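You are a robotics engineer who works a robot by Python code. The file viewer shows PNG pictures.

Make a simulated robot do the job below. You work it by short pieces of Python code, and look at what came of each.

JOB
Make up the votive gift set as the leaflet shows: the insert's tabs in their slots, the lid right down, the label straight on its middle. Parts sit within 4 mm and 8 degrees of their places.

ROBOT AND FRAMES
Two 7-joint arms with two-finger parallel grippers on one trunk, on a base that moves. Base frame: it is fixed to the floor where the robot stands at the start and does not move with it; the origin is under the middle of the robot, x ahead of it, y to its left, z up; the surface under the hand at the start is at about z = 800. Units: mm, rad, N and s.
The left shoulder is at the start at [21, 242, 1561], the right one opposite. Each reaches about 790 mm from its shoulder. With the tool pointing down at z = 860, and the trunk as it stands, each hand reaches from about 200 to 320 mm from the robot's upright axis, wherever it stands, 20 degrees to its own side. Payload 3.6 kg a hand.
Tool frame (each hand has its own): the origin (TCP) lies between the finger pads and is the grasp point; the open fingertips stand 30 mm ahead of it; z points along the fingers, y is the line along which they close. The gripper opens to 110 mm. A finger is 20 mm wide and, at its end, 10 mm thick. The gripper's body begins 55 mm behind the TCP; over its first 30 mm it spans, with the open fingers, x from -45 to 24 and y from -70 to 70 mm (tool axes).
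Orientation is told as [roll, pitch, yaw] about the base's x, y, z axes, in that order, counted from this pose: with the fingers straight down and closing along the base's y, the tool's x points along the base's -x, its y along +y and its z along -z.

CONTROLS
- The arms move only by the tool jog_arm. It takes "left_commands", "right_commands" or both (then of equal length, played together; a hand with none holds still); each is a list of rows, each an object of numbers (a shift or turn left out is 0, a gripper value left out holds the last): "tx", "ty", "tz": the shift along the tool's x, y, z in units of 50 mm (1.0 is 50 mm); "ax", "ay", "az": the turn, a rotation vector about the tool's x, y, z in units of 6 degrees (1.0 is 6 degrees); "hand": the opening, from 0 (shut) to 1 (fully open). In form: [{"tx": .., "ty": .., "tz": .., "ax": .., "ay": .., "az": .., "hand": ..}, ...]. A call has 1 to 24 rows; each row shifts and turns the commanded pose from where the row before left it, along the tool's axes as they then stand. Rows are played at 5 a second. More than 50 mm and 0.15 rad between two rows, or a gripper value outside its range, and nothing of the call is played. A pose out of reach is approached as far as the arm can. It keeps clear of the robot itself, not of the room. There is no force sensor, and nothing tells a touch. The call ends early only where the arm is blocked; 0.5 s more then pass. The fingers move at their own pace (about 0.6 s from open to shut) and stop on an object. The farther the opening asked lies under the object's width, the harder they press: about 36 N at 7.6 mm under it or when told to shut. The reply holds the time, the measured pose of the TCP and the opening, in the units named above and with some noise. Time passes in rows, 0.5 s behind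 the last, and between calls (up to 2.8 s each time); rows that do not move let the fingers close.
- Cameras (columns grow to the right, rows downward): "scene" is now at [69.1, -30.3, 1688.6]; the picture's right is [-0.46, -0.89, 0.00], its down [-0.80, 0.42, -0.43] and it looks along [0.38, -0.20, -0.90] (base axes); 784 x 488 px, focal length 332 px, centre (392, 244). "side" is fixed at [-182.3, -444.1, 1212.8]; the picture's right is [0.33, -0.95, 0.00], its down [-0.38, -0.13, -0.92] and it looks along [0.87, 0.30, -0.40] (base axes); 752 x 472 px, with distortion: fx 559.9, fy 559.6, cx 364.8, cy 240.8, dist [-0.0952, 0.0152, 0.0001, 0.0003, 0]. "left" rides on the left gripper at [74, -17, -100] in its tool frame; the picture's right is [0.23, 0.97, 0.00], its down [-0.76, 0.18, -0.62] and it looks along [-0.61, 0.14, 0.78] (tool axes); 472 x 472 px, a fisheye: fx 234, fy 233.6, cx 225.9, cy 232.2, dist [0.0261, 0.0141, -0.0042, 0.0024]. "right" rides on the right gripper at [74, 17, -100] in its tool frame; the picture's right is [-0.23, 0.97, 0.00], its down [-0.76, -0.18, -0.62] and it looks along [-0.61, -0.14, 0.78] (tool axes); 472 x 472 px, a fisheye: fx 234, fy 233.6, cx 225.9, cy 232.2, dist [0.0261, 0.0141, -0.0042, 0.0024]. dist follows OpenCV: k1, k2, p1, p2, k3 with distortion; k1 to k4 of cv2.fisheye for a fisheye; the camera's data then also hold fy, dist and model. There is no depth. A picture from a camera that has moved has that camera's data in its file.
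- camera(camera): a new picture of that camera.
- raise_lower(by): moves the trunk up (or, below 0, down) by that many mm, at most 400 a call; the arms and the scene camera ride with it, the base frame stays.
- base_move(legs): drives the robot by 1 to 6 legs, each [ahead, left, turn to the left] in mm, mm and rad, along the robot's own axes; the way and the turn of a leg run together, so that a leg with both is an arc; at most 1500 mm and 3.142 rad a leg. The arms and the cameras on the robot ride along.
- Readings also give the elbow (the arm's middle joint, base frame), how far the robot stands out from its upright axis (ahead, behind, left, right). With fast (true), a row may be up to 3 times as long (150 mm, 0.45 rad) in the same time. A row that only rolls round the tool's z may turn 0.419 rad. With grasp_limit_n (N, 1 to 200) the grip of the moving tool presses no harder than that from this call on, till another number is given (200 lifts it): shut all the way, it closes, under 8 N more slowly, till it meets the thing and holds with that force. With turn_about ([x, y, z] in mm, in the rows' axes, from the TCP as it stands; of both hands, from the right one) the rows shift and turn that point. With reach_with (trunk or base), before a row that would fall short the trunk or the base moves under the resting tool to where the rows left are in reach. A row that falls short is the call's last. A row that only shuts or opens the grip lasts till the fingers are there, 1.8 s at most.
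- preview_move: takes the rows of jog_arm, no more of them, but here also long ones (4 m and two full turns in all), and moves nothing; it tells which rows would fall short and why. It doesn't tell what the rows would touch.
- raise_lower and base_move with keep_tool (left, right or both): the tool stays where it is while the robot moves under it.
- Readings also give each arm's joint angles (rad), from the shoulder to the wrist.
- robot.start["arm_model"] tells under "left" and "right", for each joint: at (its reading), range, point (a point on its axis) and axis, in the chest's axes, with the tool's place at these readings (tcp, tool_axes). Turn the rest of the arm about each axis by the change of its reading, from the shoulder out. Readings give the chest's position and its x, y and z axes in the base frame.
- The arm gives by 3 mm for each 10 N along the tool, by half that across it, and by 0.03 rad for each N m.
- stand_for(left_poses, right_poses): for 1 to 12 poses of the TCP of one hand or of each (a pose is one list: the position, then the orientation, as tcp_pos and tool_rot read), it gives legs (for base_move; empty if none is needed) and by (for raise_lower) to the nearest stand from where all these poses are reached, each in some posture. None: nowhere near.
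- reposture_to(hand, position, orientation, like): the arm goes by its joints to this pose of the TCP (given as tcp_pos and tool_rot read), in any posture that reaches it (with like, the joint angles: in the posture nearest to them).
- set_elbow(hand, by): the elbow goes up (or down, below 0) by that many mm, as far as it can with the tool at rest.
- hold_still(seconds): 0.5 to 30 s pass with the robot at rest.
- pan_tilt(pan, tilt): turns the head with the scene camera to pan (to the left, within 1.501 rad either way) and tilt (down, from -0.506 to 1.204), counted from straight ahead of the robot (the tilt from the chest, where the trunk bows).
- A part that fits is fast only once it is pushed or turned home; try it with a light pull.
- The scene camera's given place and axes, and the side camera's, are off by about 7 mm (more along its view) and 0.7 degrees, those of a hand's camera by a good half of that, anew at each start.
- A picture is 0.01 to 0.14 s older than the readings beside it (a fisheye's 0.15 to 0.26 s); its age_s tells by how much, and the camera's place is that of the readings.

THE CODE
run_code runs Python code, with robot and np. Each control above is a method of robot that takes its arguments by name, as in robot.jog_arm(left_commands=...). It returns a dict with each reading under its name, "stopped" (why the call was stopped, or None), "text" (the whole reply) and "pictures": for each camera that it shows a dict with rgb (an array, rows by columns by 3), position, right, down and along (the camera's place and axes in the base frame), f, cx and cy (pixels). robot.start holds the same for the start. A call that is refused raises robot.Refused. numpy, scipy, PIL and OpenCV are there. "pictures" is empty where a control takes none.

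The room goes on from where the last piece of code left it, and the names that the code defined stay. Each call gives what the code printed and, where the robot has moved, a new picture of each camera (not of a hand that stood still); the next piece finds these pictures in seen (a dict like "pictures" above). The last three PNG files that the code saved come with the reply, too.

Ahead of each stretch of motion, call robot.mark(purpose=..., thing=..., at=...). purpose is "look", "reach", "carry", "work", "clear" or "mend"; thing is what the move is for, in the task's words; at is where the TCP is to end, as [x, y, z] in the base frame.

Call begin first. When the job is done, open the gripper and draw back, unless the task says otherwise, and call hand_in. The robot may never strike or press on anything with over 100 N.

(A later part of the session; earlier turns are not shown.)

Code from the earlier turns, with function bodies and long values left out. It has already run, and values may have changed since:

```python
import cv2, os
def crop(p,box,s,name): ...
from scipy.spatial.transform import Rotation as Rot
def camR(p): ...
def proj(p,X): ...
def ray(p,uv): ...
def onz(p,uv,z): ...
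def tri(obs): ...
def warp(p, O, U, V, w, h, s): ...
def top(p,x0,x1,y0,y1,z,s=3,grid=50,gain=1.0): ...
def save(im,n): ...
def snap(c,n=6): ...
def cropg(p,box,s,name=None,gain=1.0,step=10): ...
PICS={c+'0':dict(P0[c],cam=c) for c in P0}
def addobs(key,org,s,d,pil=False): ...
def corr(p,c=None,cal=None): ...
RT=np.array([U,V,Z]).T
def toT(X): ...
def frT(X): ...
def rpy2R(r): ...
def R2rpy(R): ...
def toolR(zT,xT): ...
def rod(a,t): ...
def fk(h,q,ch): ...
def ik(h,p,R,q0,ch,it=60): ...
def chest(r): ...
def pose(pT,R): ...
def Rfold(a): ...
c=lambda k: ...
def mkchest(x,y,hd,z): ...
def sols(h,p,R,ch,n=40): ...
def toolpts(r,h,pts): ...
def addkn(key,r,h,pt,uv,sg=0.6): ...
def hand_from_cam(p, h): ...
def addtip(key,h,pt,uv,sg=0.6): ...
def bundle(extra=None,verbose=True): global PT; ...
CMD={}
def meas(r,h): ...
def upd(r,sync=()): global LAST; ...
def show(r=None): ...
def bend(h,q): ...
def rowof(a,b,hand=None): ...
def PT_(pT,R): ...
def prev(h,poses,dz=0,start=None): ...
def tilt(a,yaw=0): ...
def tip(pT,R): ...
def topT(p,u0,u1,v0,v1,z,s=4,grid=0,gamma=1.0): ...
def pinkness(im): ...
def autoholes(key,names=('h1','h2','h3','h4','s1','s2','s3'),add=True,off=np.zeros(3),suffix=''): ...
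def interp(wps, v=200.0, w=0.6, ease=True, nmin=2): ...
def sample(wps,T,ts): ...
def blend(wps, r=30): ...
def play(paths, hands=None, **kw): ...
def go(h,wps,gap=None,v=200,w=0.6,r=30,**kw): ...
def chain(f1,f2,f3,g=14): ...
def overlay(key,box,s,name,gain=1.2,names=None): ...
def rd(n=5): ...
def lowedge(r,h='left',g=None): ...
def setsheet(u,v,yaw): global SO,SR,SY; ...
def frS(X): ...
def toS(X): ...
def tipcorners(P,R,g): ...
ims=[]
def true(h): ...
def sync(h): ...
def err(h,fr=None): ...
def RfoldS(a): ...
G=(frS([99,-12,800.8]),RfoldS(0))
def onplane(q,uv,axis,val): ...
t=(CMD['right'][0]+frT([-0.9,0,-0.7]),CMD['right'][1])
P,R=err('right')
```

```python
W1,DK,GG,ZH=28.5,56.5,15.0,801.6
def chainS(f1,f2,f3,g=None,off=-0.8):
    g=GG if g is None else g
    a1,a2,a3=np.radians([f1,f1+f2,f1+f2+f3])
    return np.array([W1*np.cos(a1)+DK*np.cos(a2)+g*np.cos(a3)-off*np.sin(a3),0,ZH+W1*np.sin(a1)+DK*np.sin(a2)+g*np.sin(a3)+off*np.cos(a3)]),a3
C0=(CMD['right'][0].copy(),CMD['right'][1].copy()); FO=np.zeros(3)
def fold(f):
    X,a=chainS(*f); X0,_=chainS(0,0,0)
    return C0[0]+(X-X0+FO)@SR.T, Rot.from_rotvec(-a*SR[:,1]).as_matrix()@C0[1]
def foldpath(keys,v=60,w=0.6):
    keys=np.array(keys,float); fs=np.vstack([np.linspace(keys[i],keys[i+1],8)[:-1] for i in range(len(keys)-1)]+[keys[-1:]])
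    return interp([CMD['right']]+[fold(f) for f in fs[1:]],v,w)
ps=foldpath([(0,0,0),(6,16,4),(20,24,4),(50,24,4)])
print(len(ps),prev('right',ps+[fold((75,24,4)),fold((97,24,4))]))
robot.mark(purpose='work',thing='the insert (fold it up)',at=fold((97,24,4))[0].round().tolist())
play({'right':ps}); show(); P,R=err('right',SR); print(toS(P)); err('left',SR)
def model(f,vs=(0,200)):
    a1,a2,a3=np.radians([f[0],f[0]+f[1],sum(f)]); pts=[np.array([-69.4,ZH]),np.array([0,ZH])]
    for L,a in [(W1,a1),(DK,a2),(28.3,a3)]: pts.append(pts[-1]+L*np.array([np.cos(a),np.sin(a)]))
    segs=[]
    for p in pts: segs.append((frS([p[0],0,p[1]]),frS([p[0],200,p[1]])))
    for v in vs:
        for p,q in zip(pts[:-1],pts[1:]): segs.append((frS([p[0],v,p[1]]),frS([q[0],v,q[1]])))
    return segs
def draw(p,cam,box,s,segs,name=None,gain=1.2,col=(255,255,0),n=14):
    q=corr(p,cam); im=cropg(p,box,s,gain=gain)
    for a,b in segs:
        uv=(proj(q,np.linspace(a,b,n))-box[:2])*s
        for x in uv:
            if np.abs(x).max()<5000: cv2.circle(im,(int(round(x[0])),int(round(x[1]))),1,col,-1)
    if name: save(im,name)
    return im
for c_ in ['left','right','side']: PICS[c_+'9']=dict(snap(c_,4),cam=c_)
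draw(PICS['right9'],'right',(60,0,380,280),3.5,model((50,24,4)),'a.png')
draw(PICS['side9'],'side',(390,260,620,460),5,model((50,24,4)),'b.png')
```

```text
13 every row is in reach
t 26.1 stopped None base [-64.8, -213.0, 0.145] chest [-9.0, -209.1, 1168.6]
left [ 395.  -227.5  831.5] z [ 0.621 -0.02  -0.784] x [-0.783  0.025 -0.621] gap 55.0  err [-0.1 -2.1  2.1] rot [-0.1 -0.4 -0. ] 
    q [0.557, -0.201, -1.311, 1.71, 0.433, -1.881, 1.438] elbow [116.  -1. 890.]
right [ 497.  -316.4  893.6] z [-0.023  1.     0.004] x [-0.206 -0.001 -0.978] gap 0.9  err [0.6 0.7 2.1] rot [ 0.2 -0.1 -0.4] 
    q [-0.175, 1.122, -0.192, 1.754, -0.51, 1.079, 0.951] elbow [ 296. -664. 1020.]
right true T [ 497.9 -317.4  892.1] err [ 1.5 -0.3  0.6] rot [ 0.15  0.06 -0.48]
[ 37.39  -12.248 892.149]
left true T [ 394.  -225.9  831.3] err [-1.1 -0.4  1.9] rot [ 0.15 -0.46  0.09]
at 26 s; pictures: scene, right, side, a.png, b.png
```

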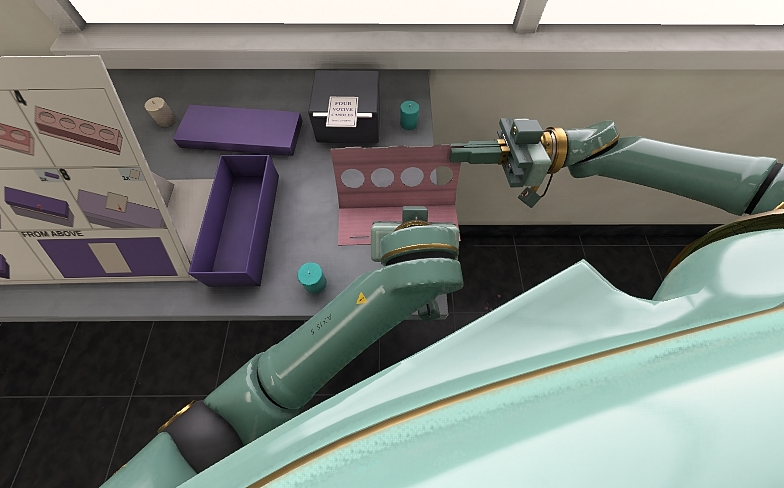

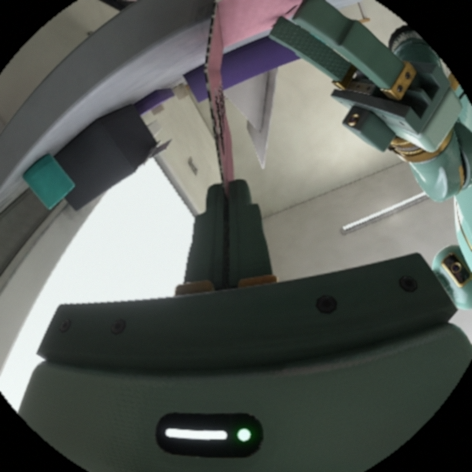

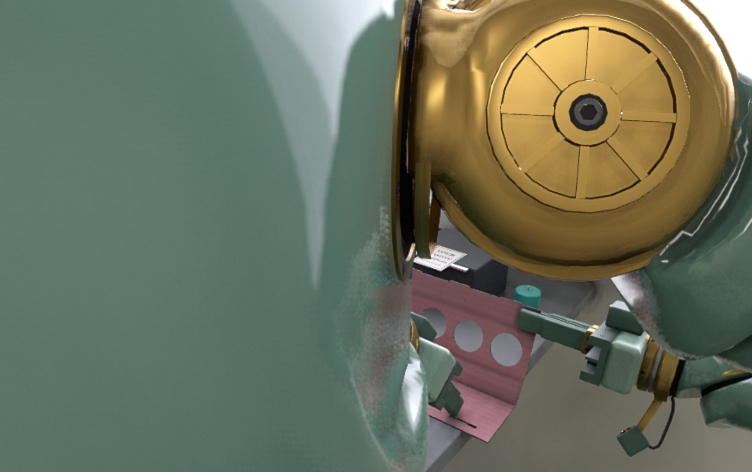

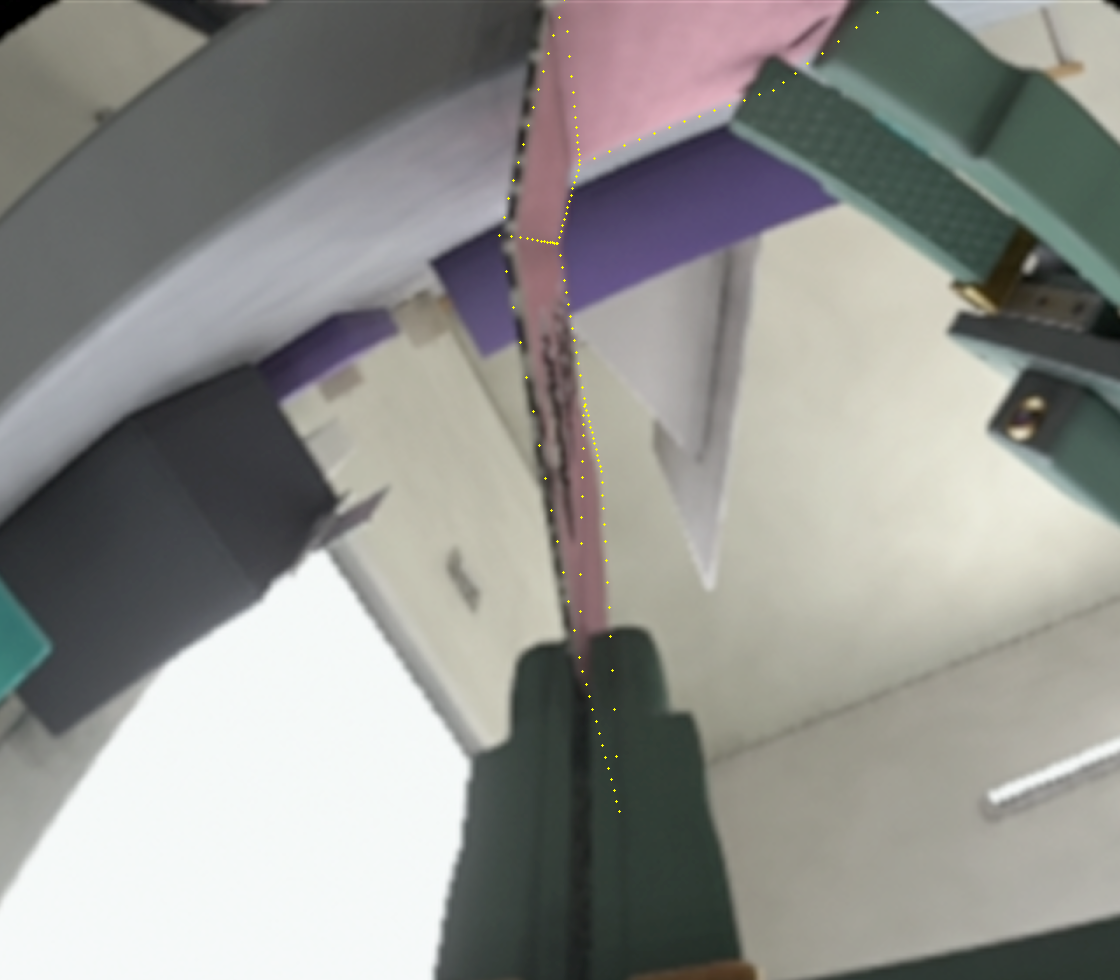

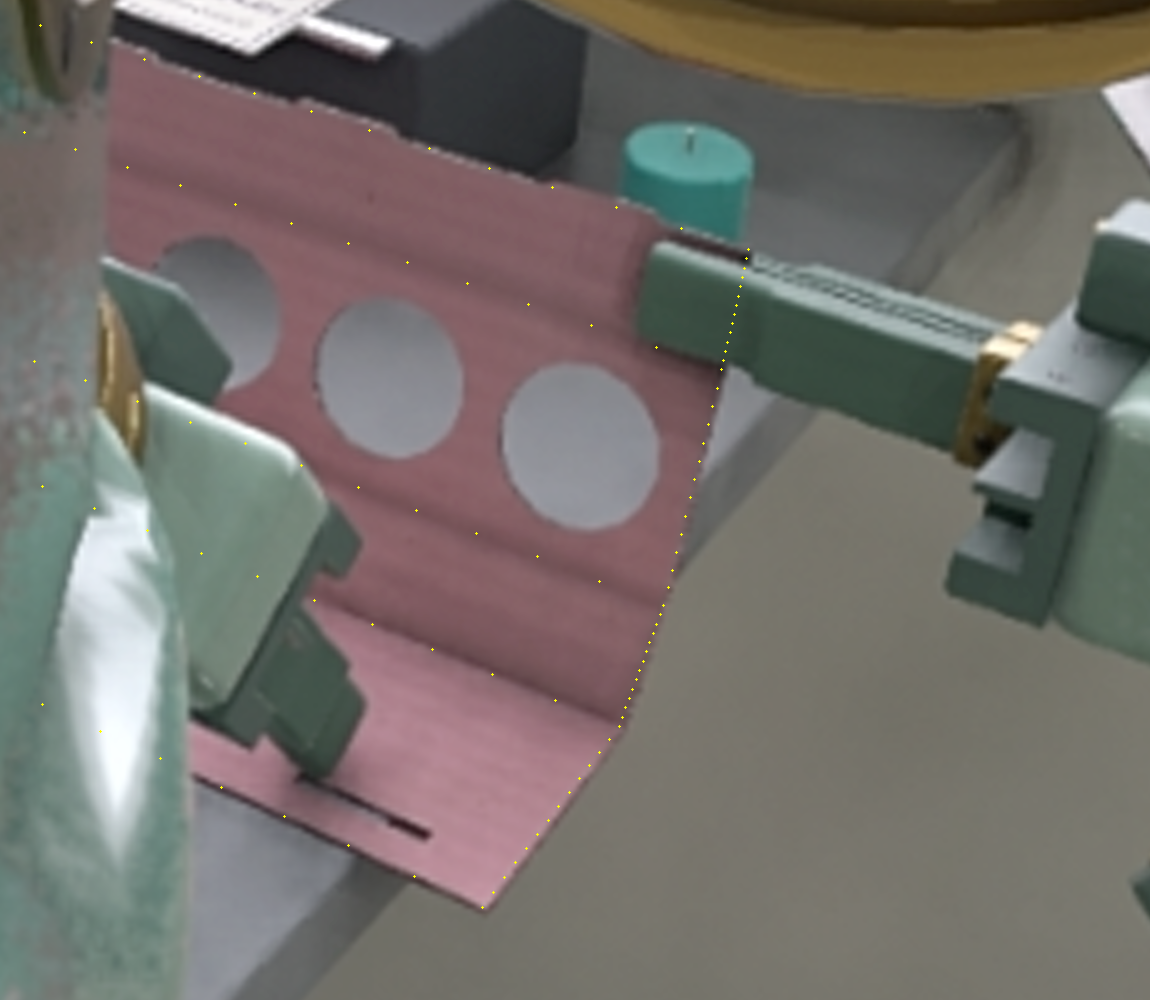

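```python
ps=foldpath([(50,24,4),(80,24,4),(96,25,6),(90,38,20),(76,55,42)])
t1=prev('right',ps); print(len(ps),t1)
if 'every row' in t1:
    play({'right':ps}); show(); P,R=err('right',SR); print(toS(P)); err('left',SR)
    for c_ in ['left','right','side']: PICS[c_+'10']=dict(snap(c_,4),cam=c_)
    draw(PICS['right10'],'right',(60,0,420,280),3.5,model((76,55,42)),'a.png')
    draw(PICS['side10'],'side',(390,260,620,460),5,model((76,55,42)),'b.png')
```

```text
15 every row is in reach
t 29.4 stopped None base [-64.8, -213.0, 0.145] chest [-10.6, -208.9, 1169.3]
left [ 395.2 -227.4  831.5] z [ 0.621 -0.019 -0.784] x [-0.783  0.025 -0.621] gap 55.0  err [ 0.1 -2.   2.1] rot [-0.  -0.4  0. ] 
    q [0.557, -0.201, -1.311, 1.709, 0.431, -1.88, 1.438] elbow [113.  -1. 889.]
right [ 413.4 -318.2  873.9] z [-0.034  0.999  0.003] x [ 0.992  0.034 -0.119] gap 0.9  err [-0.3  1.5  0.1] rot [ 0.2 -0.2  0.2] 
    q [-0.483, 0.77, 0.159, 1.944, -0.983, 1.171, -0.52] elbow [ 188. -650.  971.]
right true T [ 413.7 -319.8  875.9] err [-0.  -0.1  2.1] rot [0.22 0.2  0.14]
[-46.905 -12.061 875.905]
left true T [ 394.1 -225.8  831.3] err [-0.9 -0.3  1.8] rot [ 0.17 -0.53  0.16]
at 29 s; pictures: scene, right, side, a.png, b.png
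```

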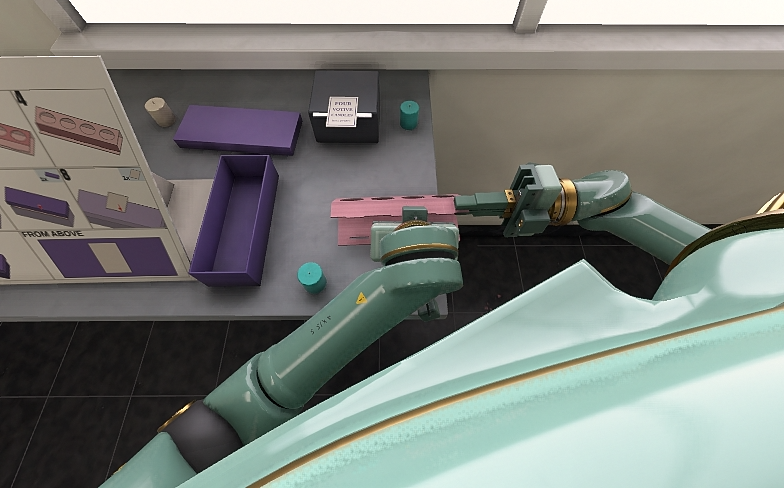

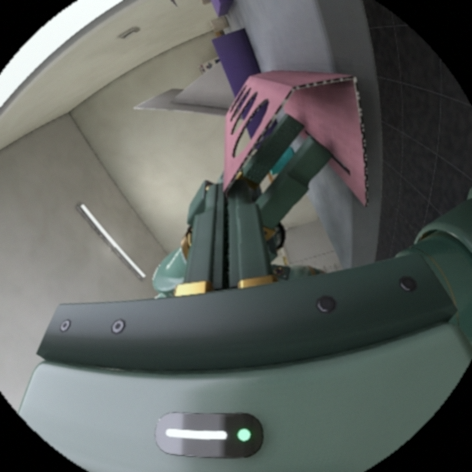

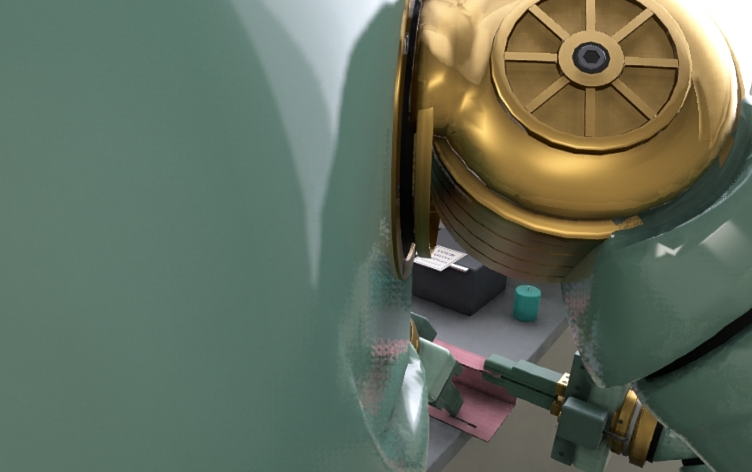

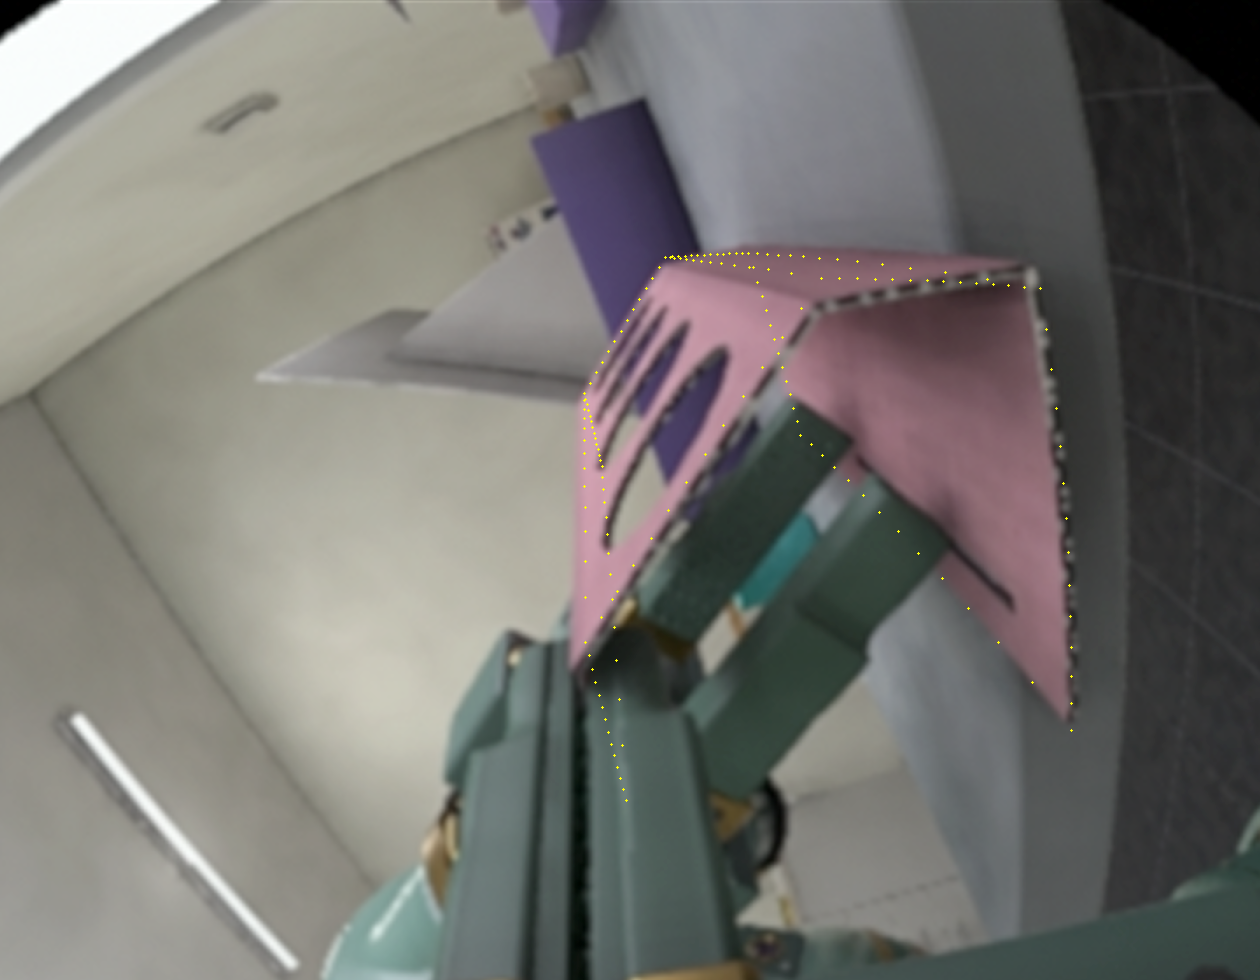

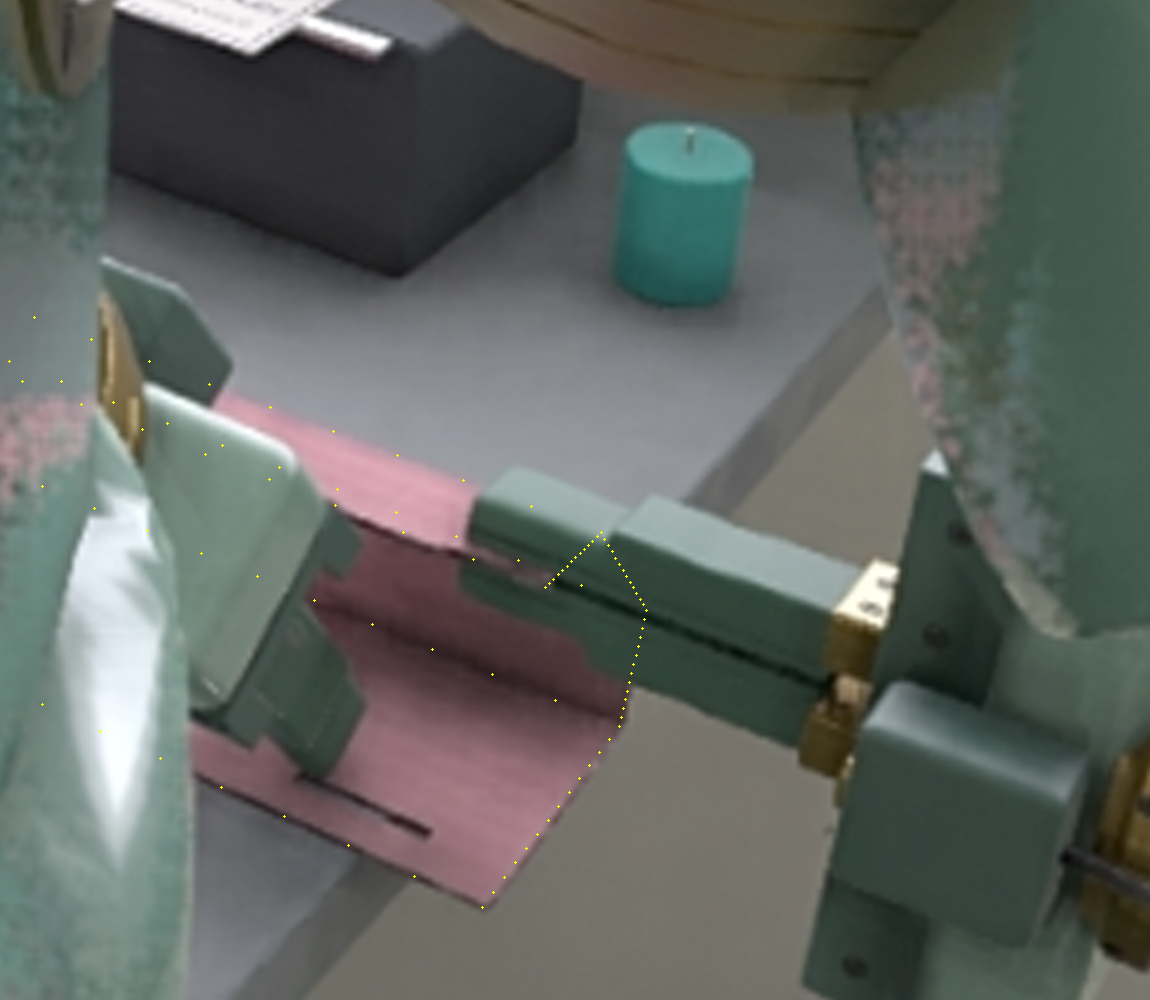

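```python
def tiltS(a): return tilt(a,SY)
def tipS(pS,R): return (frS(pS)-30*R[:,2],R)
FO=np.array([1.0,0,-1.0])
pr=foldpath([(76,55,42),(70,62,66)])
L0=CMD['left']
w=[L0,(L0[0]+np.array([0,0,8.]),L0[1]),tipS([-62,90,813],tiltS(20)),tipS([-74.5,100,806],tiltS(0))]
pl=interp(blend(w,6),70,0.6)
print(prev('left',pl))
robot.mark(purpose='work',thing='the insert (hold its lip down)',at=tipS([-74,100,801.6],tiltS(0))[0].round().tolist())
play({'right':pr,'left':[L0]*len(pr)+pl}); show(); P,R=err('right',SR); print(toS(P)); P,R=err('left',SR); print(toS(P+30*R[:,2]))
for c_ in ['left','right','side']: PICS[c_+'11']=dict(snap(c_,4),cam=c_)
draw(PICS['right11'],'right',(60,0,420,280),3.5,model((70,62,66)),'a.png')
draw(PICS['left11'],'left',(20,40,450,300),3,model((70,62,66)),'b.png')
```

```text
every row is in reach
t 32.9 stopped None base [-64.8, -213.0, 0.145] chest [-9.9, -210.0, 1168.6]
left [ 382.9 -210.2  835.8] z [ 0.001 -0.003 -1.   ] x [-1.    -0.026 -0.001] gap 55.0  err [ 0.2 -1.6 -0.2] rot [-0.2 -0.1 -0.3] 
    q [1.096, -0.271, -1.421, 1.396, 1.651, -2.164, 1.862] elbow [226.  31. 994.]
right [ 418.1 -318.7  865.7] z [-0.025  1.    -0.001] x [0.95  0.024 0.31 ] gap 0.9  err [1.  0.9 0.9] rot [-0.  -0.  -0.3] 
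    q [-0.443, 0.7, 0.173, 1.908, -1.077, 1.229, -0.934] elbow [ 183. -640.  956.]
right true T [ 417.4 -318.2  865.4] err [0.3 1.3 0.6] rot [-0.03  0.03 -0.34]
[-43.184 -10.624 865.359]
left true T [ 382.4 -210.   835.2] err [-0.3 -1.4 -0.8] rot [-0.07 -0.12 -0.22]
[-74.75   98.553 805.214]
at 33 s; pictures: scene, right, left, side, a.png, b.png
```

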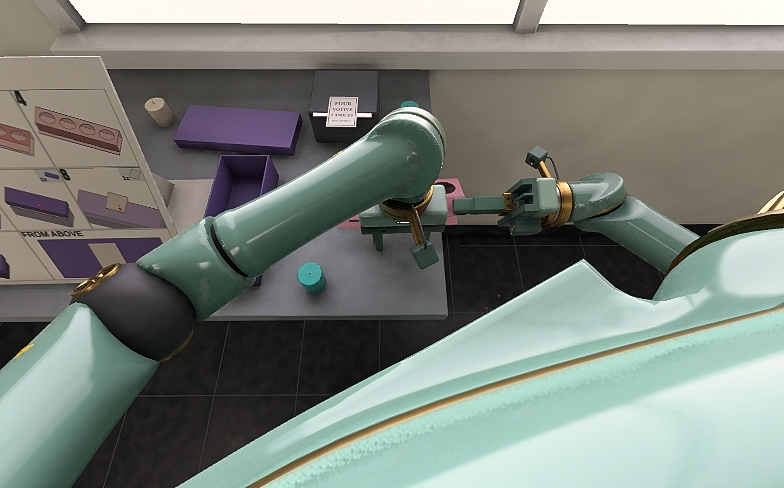

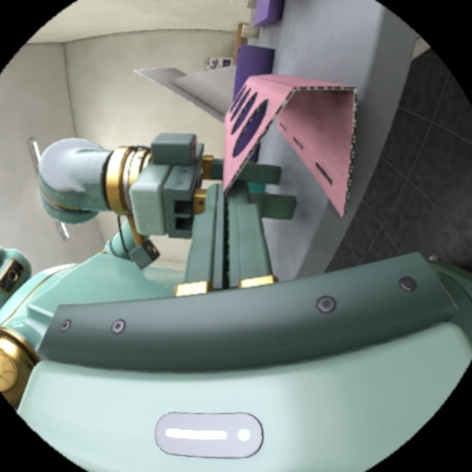

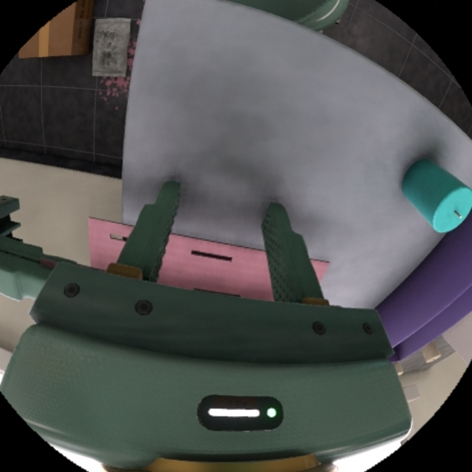

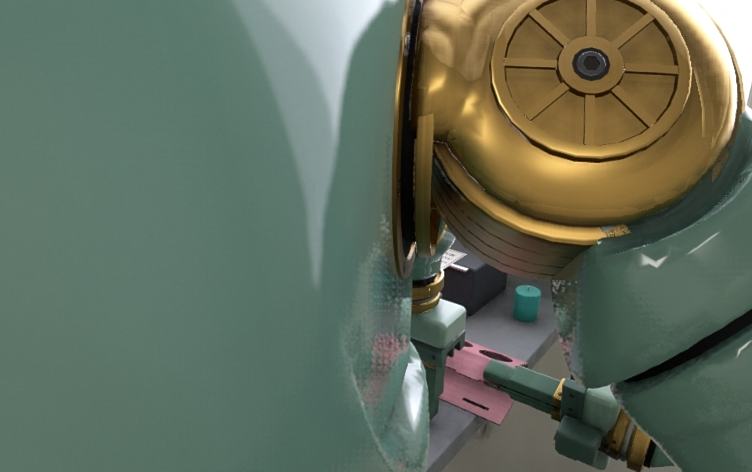

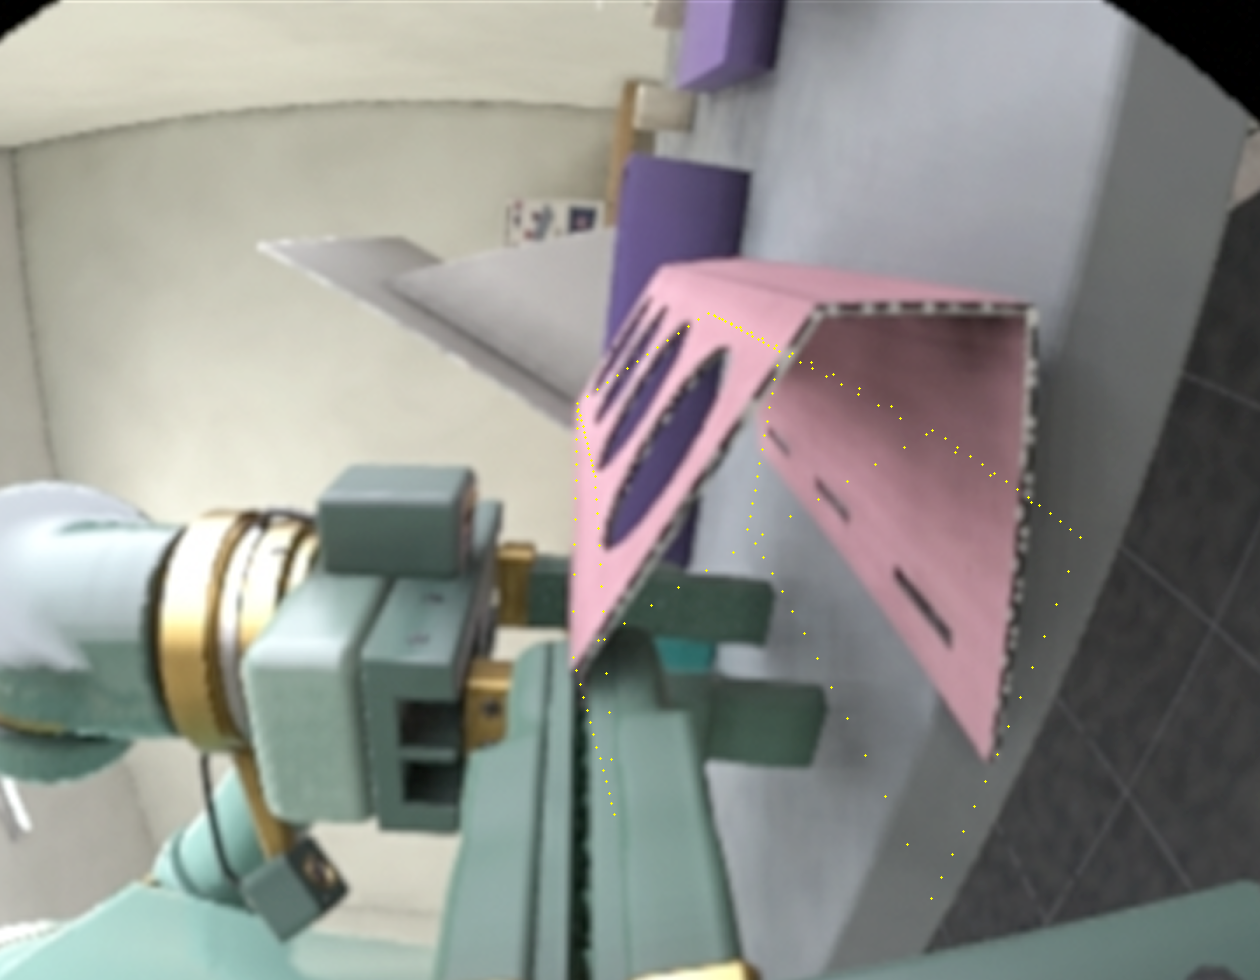

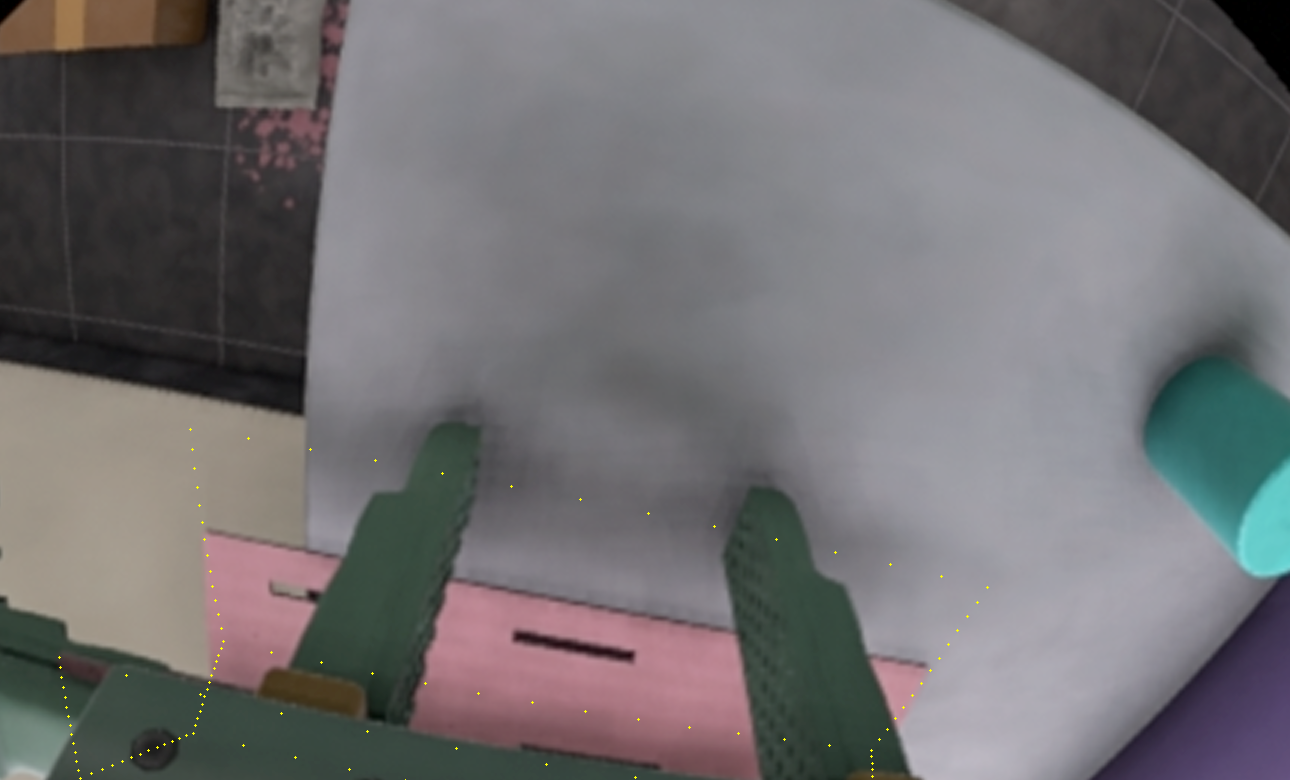

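```python
def profile(key,org,s,pts,sv=None):
    q=corr(PICS[key]); P,R=hand_from_cam(PICS[key],'right'); sv=toS(P)[1]+12.2 if sv is None else sv
    X=np.array([onplane(q,(org[0]+a/s,org[1]+b/s),1,sv) for a,b in pts]); X=X[:,[0,2]]
    d=np.diff(X,axis=0); ang=np.degrees(np.unwrap(np.arctan2(d[:,1],d[:,0]))); aw=np.degrees(np.arctan2(*( (-R[:,0]@SR)[[2,0]] )))%360
    print(key,X.round(1).tolist(),'len',np.linalg.norm(d,axis=1).round(1),'dirs',ang.round(1),'wall2',aw.round(1),'folds',np.diff(list(ang)+[aw]).round(1))
    return X
profile('right10',(60,0),3.5,[(1074,725),(1034,272),(815,310),(582,677)])
profile('right11',(60,0),3.5,[(992,760),(1035,310),(817,313),(582,677)])
ql=corr(PICS['left11'])
for uv in [(206,531),(925,664)]: print(onplane(ql,(20+uv[0]/3,40+uv[1]/3),2,801.6))
cropg(PICS['side11'],(420,320,560,440),8,'a.png',1.2)
```

```text
right10 [[-68.7, 801.0], [2.1, 801.9], [3.3, 831.0], [-35.4, 874.2]] len [70.8 29.1 58. ] dirs [  0.8  87.6 131.8] wall2 172.8 folds [86.8 44.2 41. ]
right11 [[-39.6, 800.8], [28.1, 817.4], [21.2, 845.5], [-32.0, 868.7]] len [69.7 29.  58. ] dirs [ 13.7 103.9 156.4] wall2 198.0 folds [90.2 52.5 41.6]
[-40.085   0.891 801.6  ]
[-39.488 197.123 801.6  ]
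at 33 s; pictures: a.png
```

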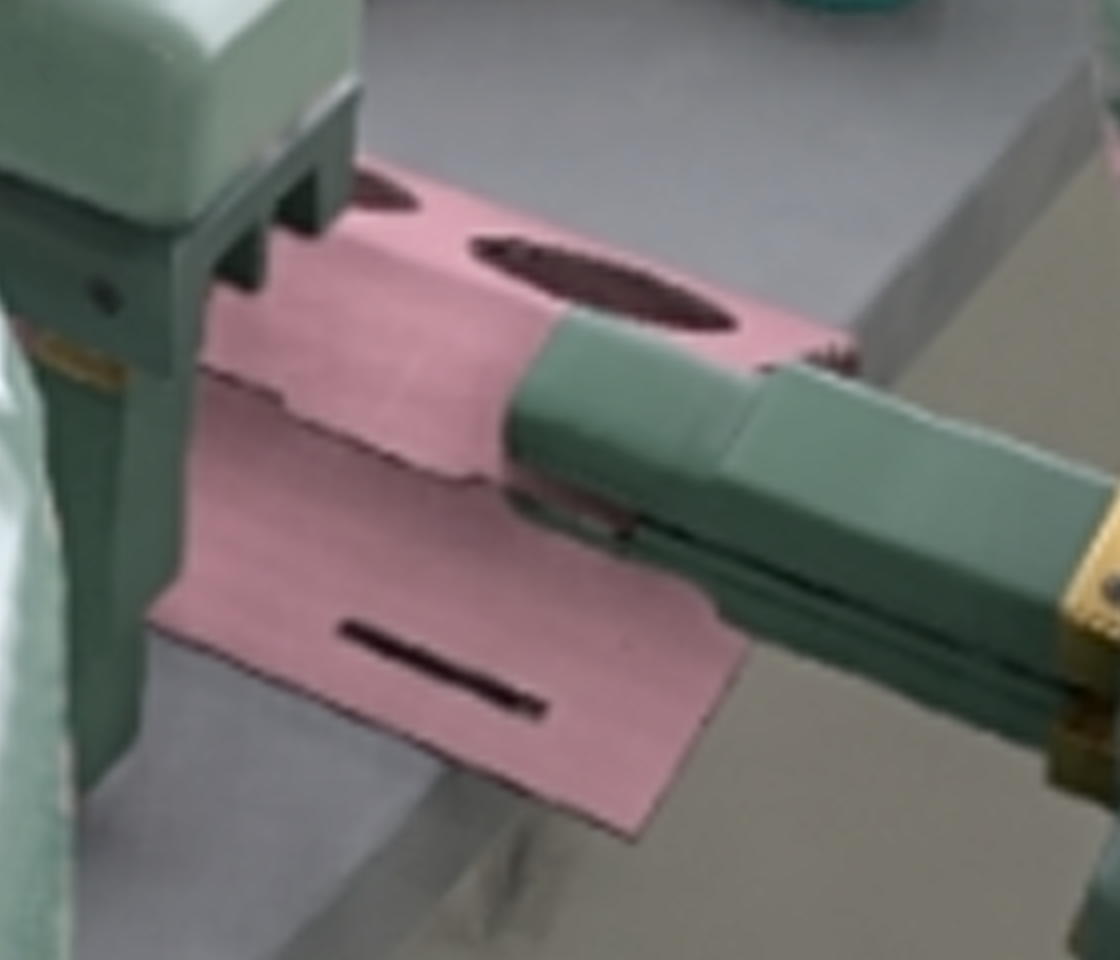

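```python
FO=np.array([0.5,0,-0.5])
robot.mark(purpose='mend',thing='the insert (lay its base flat and hold it again)',at=tipS([-50,100,808],tiltS(38))[0].round().tolist())
pl=interp([CMD['left'],tipS([-56,100,818],tiltS(38))],70,0.6)
pr=interp([CMD['right'],fold((76,53,48)),fold((80,42,41))],50,0.6)
print(len(pl),len(pr),prev('left',pl),prev('right',pr))
play({'left':pl,'right':[CMD['right']]*3+pr}); show(); P,R=err('right',SR); print(toS(P)); P,R=err('left',SR); print(toS(P+30*R[:,2]))
for c_ in ['left','right']: PICS[c_+'12']=dict(snap(c_,4),cam=c_)
draw(PICS['right12'],'right',(60,0,420,280),3.5,model((80,42,41)),'a.png')
draw(PICS['left12'],'left',(20,40,450,300),3,model((80,42,41)),'b.png')
```

```text
7 7 every row is in reach every row is in reach
t 35.2 stopped None base [-64.8, -213.0, 0.143] chest [-9.9, -210.0, 1168.6]
left [ 382.9 -209.3  841.6] z [ 0.615  0.007 -0.788] x [-0.788 -0.021 -0.615] gap 55.0  err [ 0.2 -0.7 -0. ] rot [-0.4  0.  -0.5] 
    q [1.035, -0.122, -1.667, 1.801, 0.878, -1.97, 2.035] elbow [203.  70. 969.]
right [ 422.7 -318.1  882.2] z [-0.025  1.     0.004] x [ 0.957  0.025 -0.288] gap 0.9  err [2.6 1.4 0.7] rot [ 0.2 -0.3 -0.3] 
    q [-0.48, 0.81, 0.15, 1.95, -0.925, 1.134, -0.347] elbow [ 202. -657.  978.]
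right true T [ 422.4 -319.2  881.8] err [2.4 0.2 0.2] rot [ 0.19  0.03 -0.35]
[-38.139 -11.73  881.755]
left true T [ 382.4 -209.3  840.9] err [-0.3 -0.7 -0.8] rot [-0.24 -0.16 -0.47]
[-56.268  99.038 817.293]
at 35 s; pictures: scene, right, left, side, a.png, b.png
```

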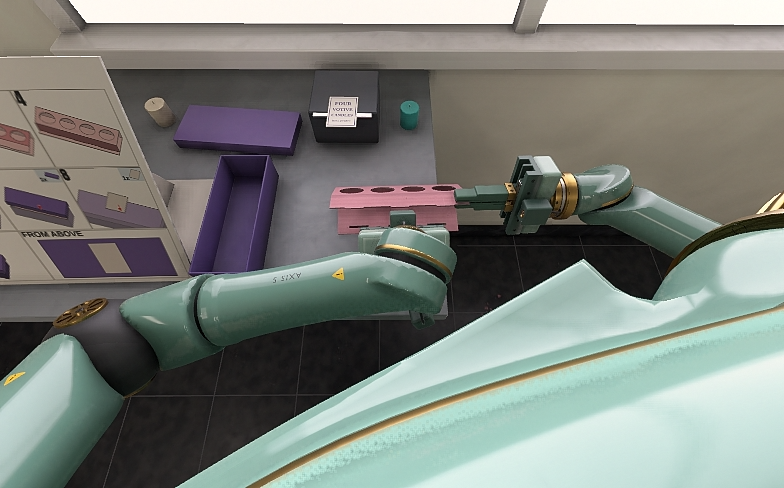

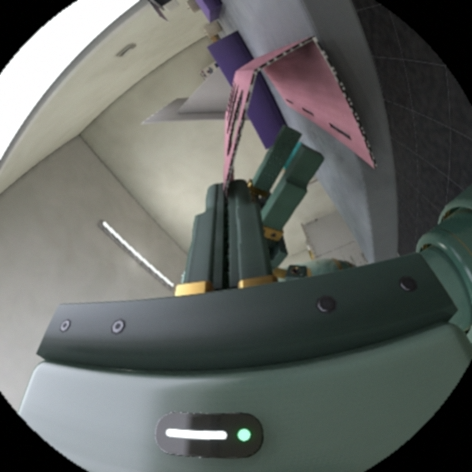

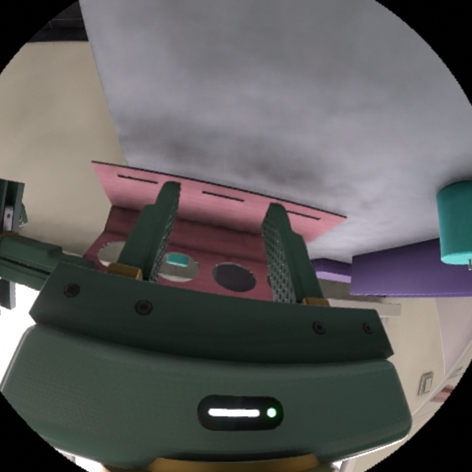

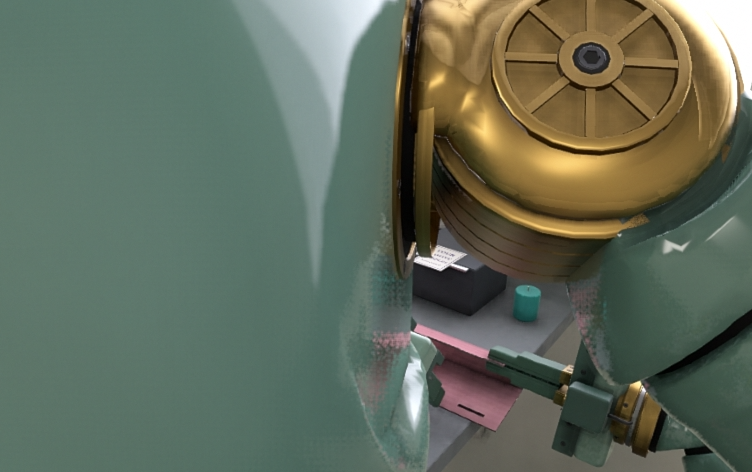

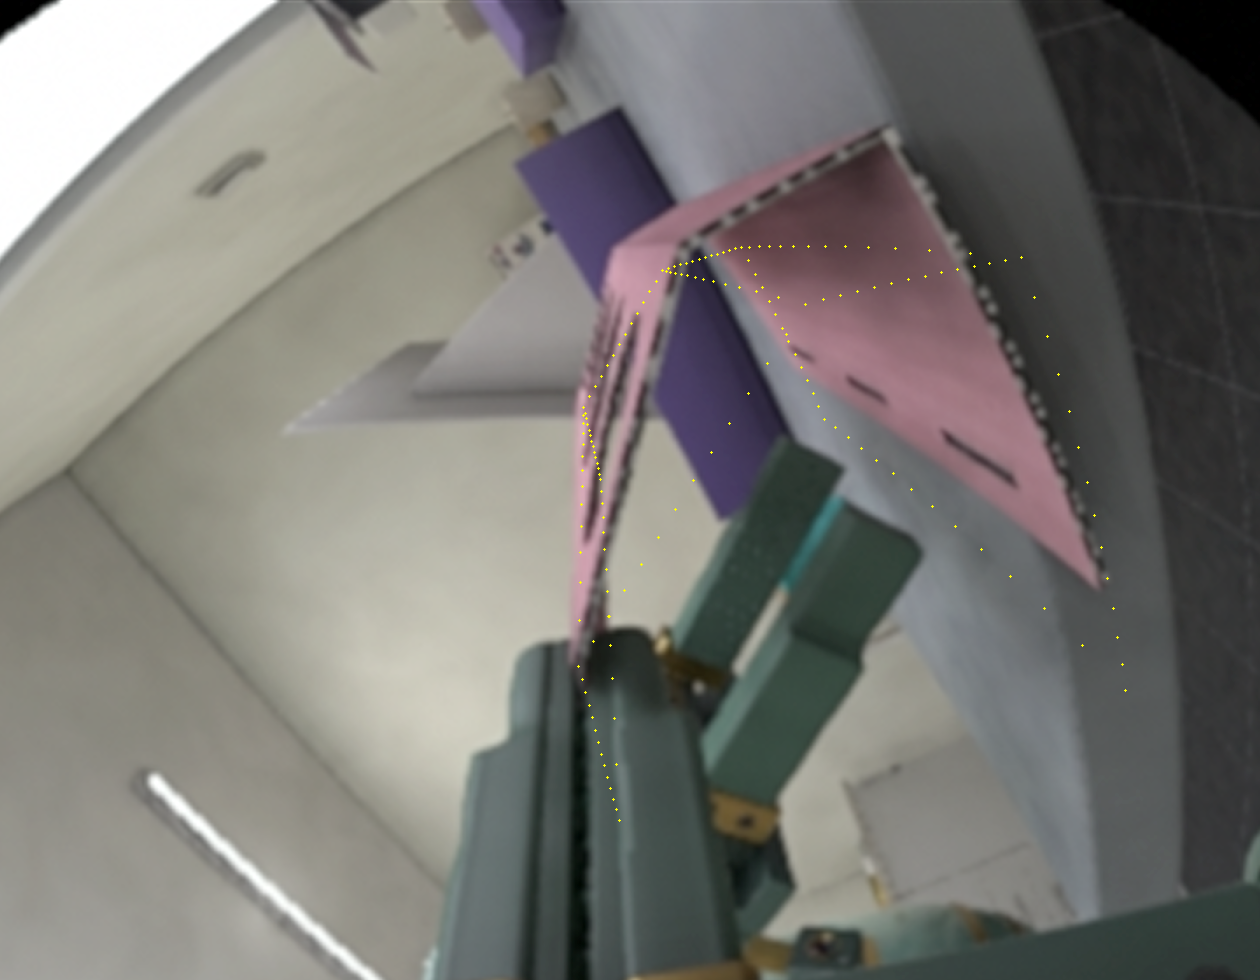

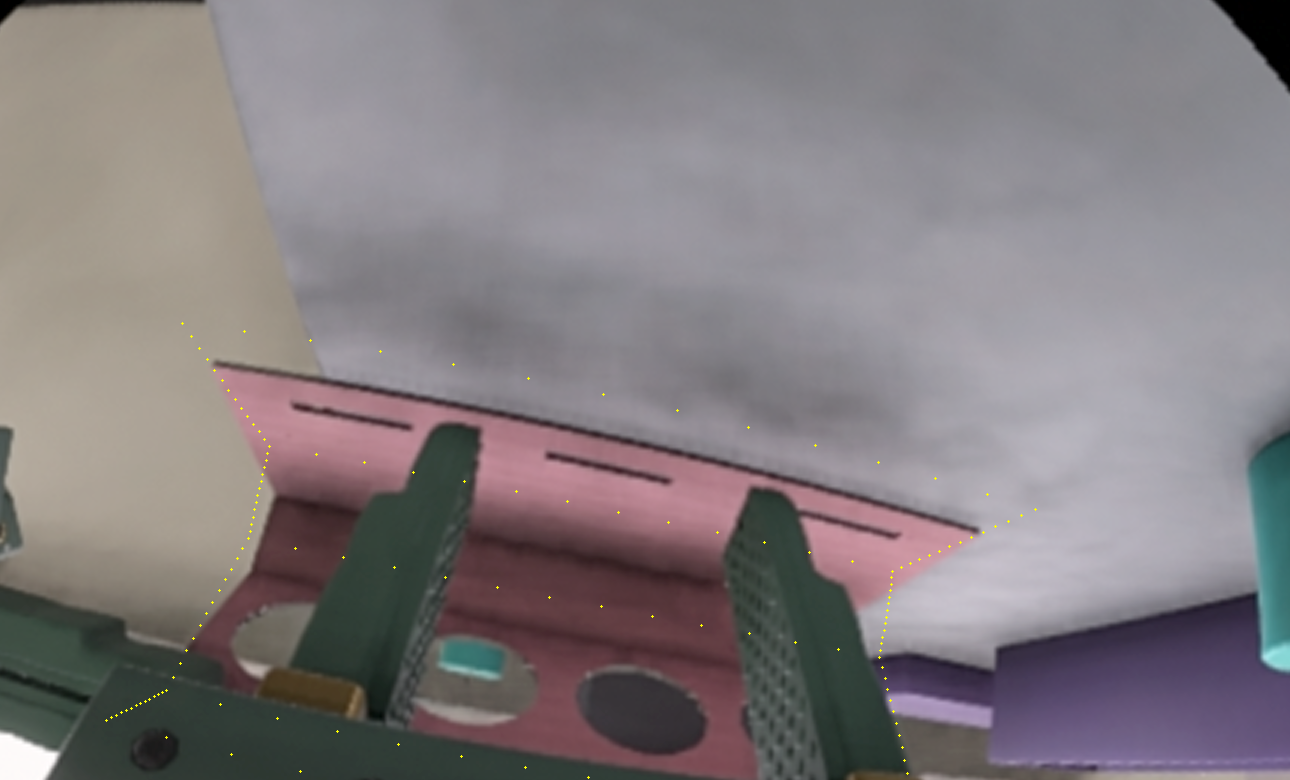

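```python
profile('right12',(60,0),3.5,[(1100,588),(889,132),(686,243),(582,677)])
ql=corr(PICS['left12'])
for uv in [(214,364),(977,531)]: print(onplane(ql,(20+uv[0]/3,40+uv[1]/3),2,801.6))
ims=[cropg(PICS[k],(200,0,400,230),3,gain=1.2) for k in ['right9','right10','right11','right12']]
save(np.vstack([np.hstack(ims[:2]),np.hstack(ims[2:])]),'a.png')
```

```text
right12 [[-49.4, 802.9], [19.7, 811.2], [17.5, 838.9], [-27.0, 878.2]] len [69.6 27.7 59.3] dirs [  6.9  94.6 138.6] wall2 163.0 folds [87.7 44.  24.4]
[-51.245   1.12  801.6  ]
[-47.398 198.428 801.6  ]
at 35 s; pictures: a.png
```

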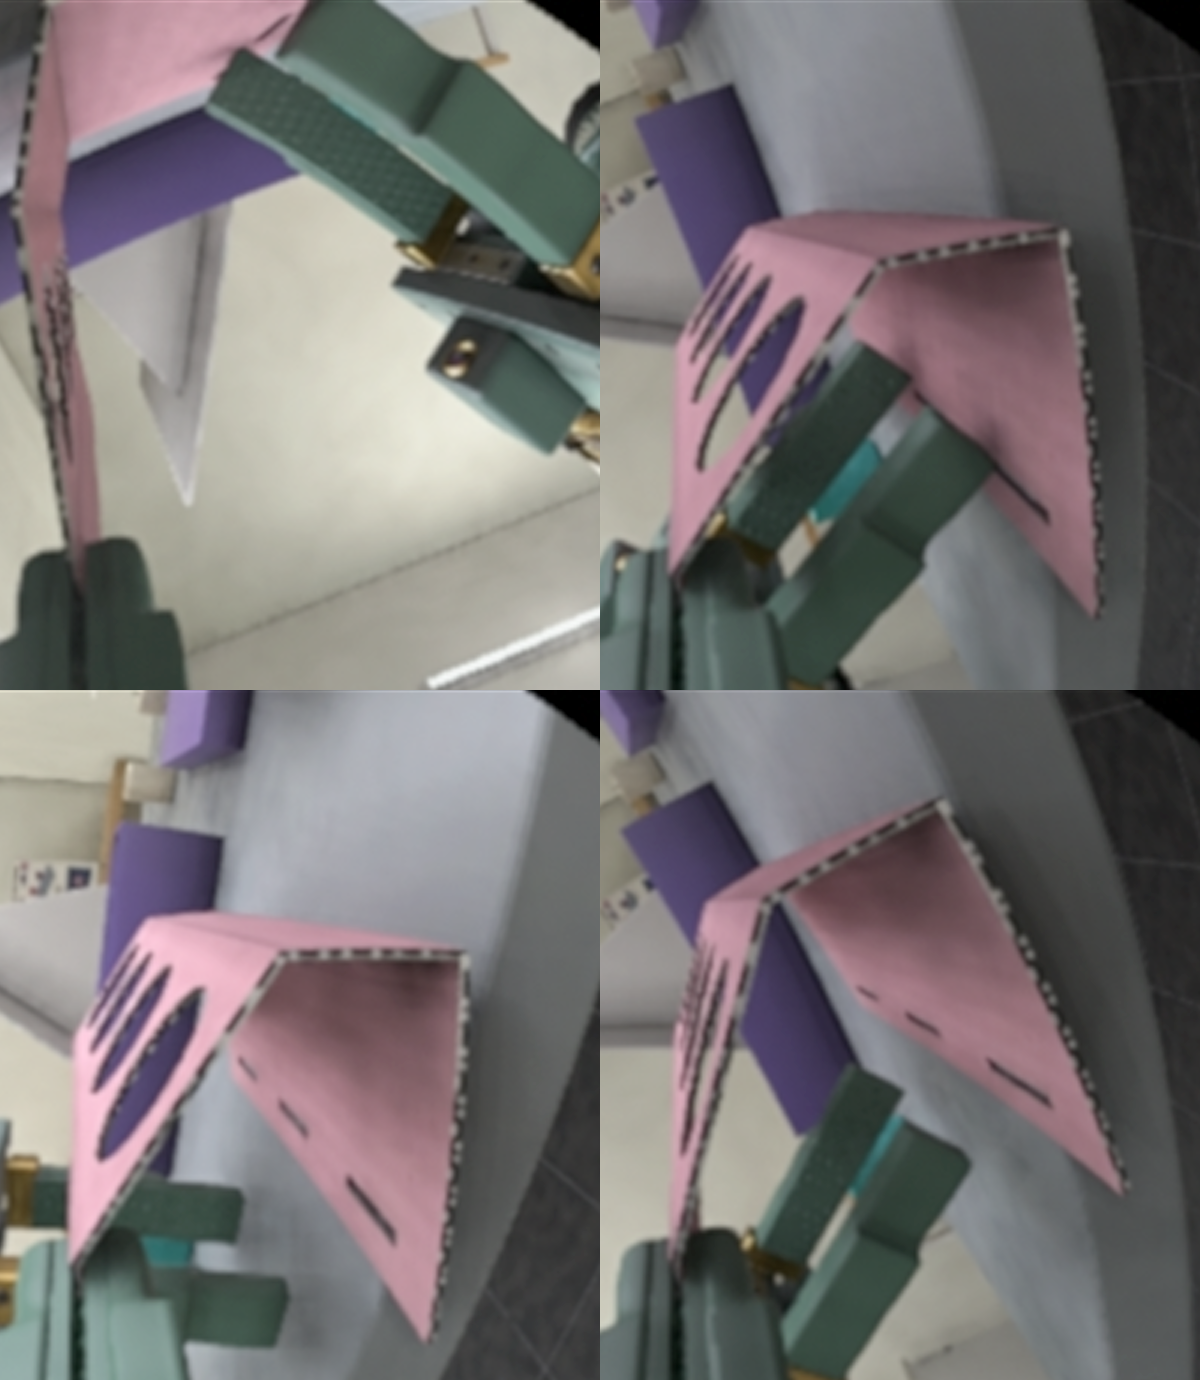

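```python
robot.mark(purpose='mend',thing="the insert (pin its base again)",at=tipS([-29.5,100,808],tiltS(38))[0].round().tolist())
Rl=tilt(38,1.2)
go('left',[tipS([-29.5,100,817],Rl),tipS([-29.5,100,805.3],Rl)],v=40,r=6); show(); P,R=err('right',SR); print(toS(P)); P,R=err('left',SR); print(toS(P+30*R[:,2]+10*R[:,0]))
for c_ in ['left','right']: PICS[c_+'13']=dict(snap(c_,4),cam=c_)
cropg(PICS['right13'],(60,0,420,280),3.5,'a.png',1.2)
cropg(PICS['left13'],(20,40,450,300),3,'b.png',1.2)
```

```text
t 36.9 stopped None base [-64.8, -213.1, 0.143] chest [-10.1, -210.0, 1168.6]
left [ 411.2 -209.8  833. ] z [ 0.629  0.006 -0.778] x [-0.777 -0.014 -0.629] gap 55.0  err [ 2.  -2.1  4.1] rot [-0.2 -1.  -0.4] 
    q [1.075, -0.14, -1.676, 1.696, 0.833, -1.829, 1.955] elbow [208.  69. 976.]
right [ 422.1 -317.8  880.8] z [-0.024  1.     0.001] x [ 0.958  0.023 -0.286] gap 0.9  err [ 2.   1.7 -0.7] rot [ 0.1 -0.4 -0.4] 
    q [-0.478, 0.81, 0.148, 1.95, -0.927, 1.131, -0.349] elbow [ 196. -657.  979.]
right true T [ 421.6 -317.3  880.8] err [ 1.6  2.2 -0.7] rot [ 0.09 -0.12 -0.46]
[-38.895  -9.819 880.828]
left true T [ 410.6 -209.5  831.2] err [ 1.3 -1.9  2.3] rot [-0.14 -0.94 -0.43]
[-35.589  97.996 801.63 ]
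at 37 s; pictures: scene, left, side, a.png, b.png
```

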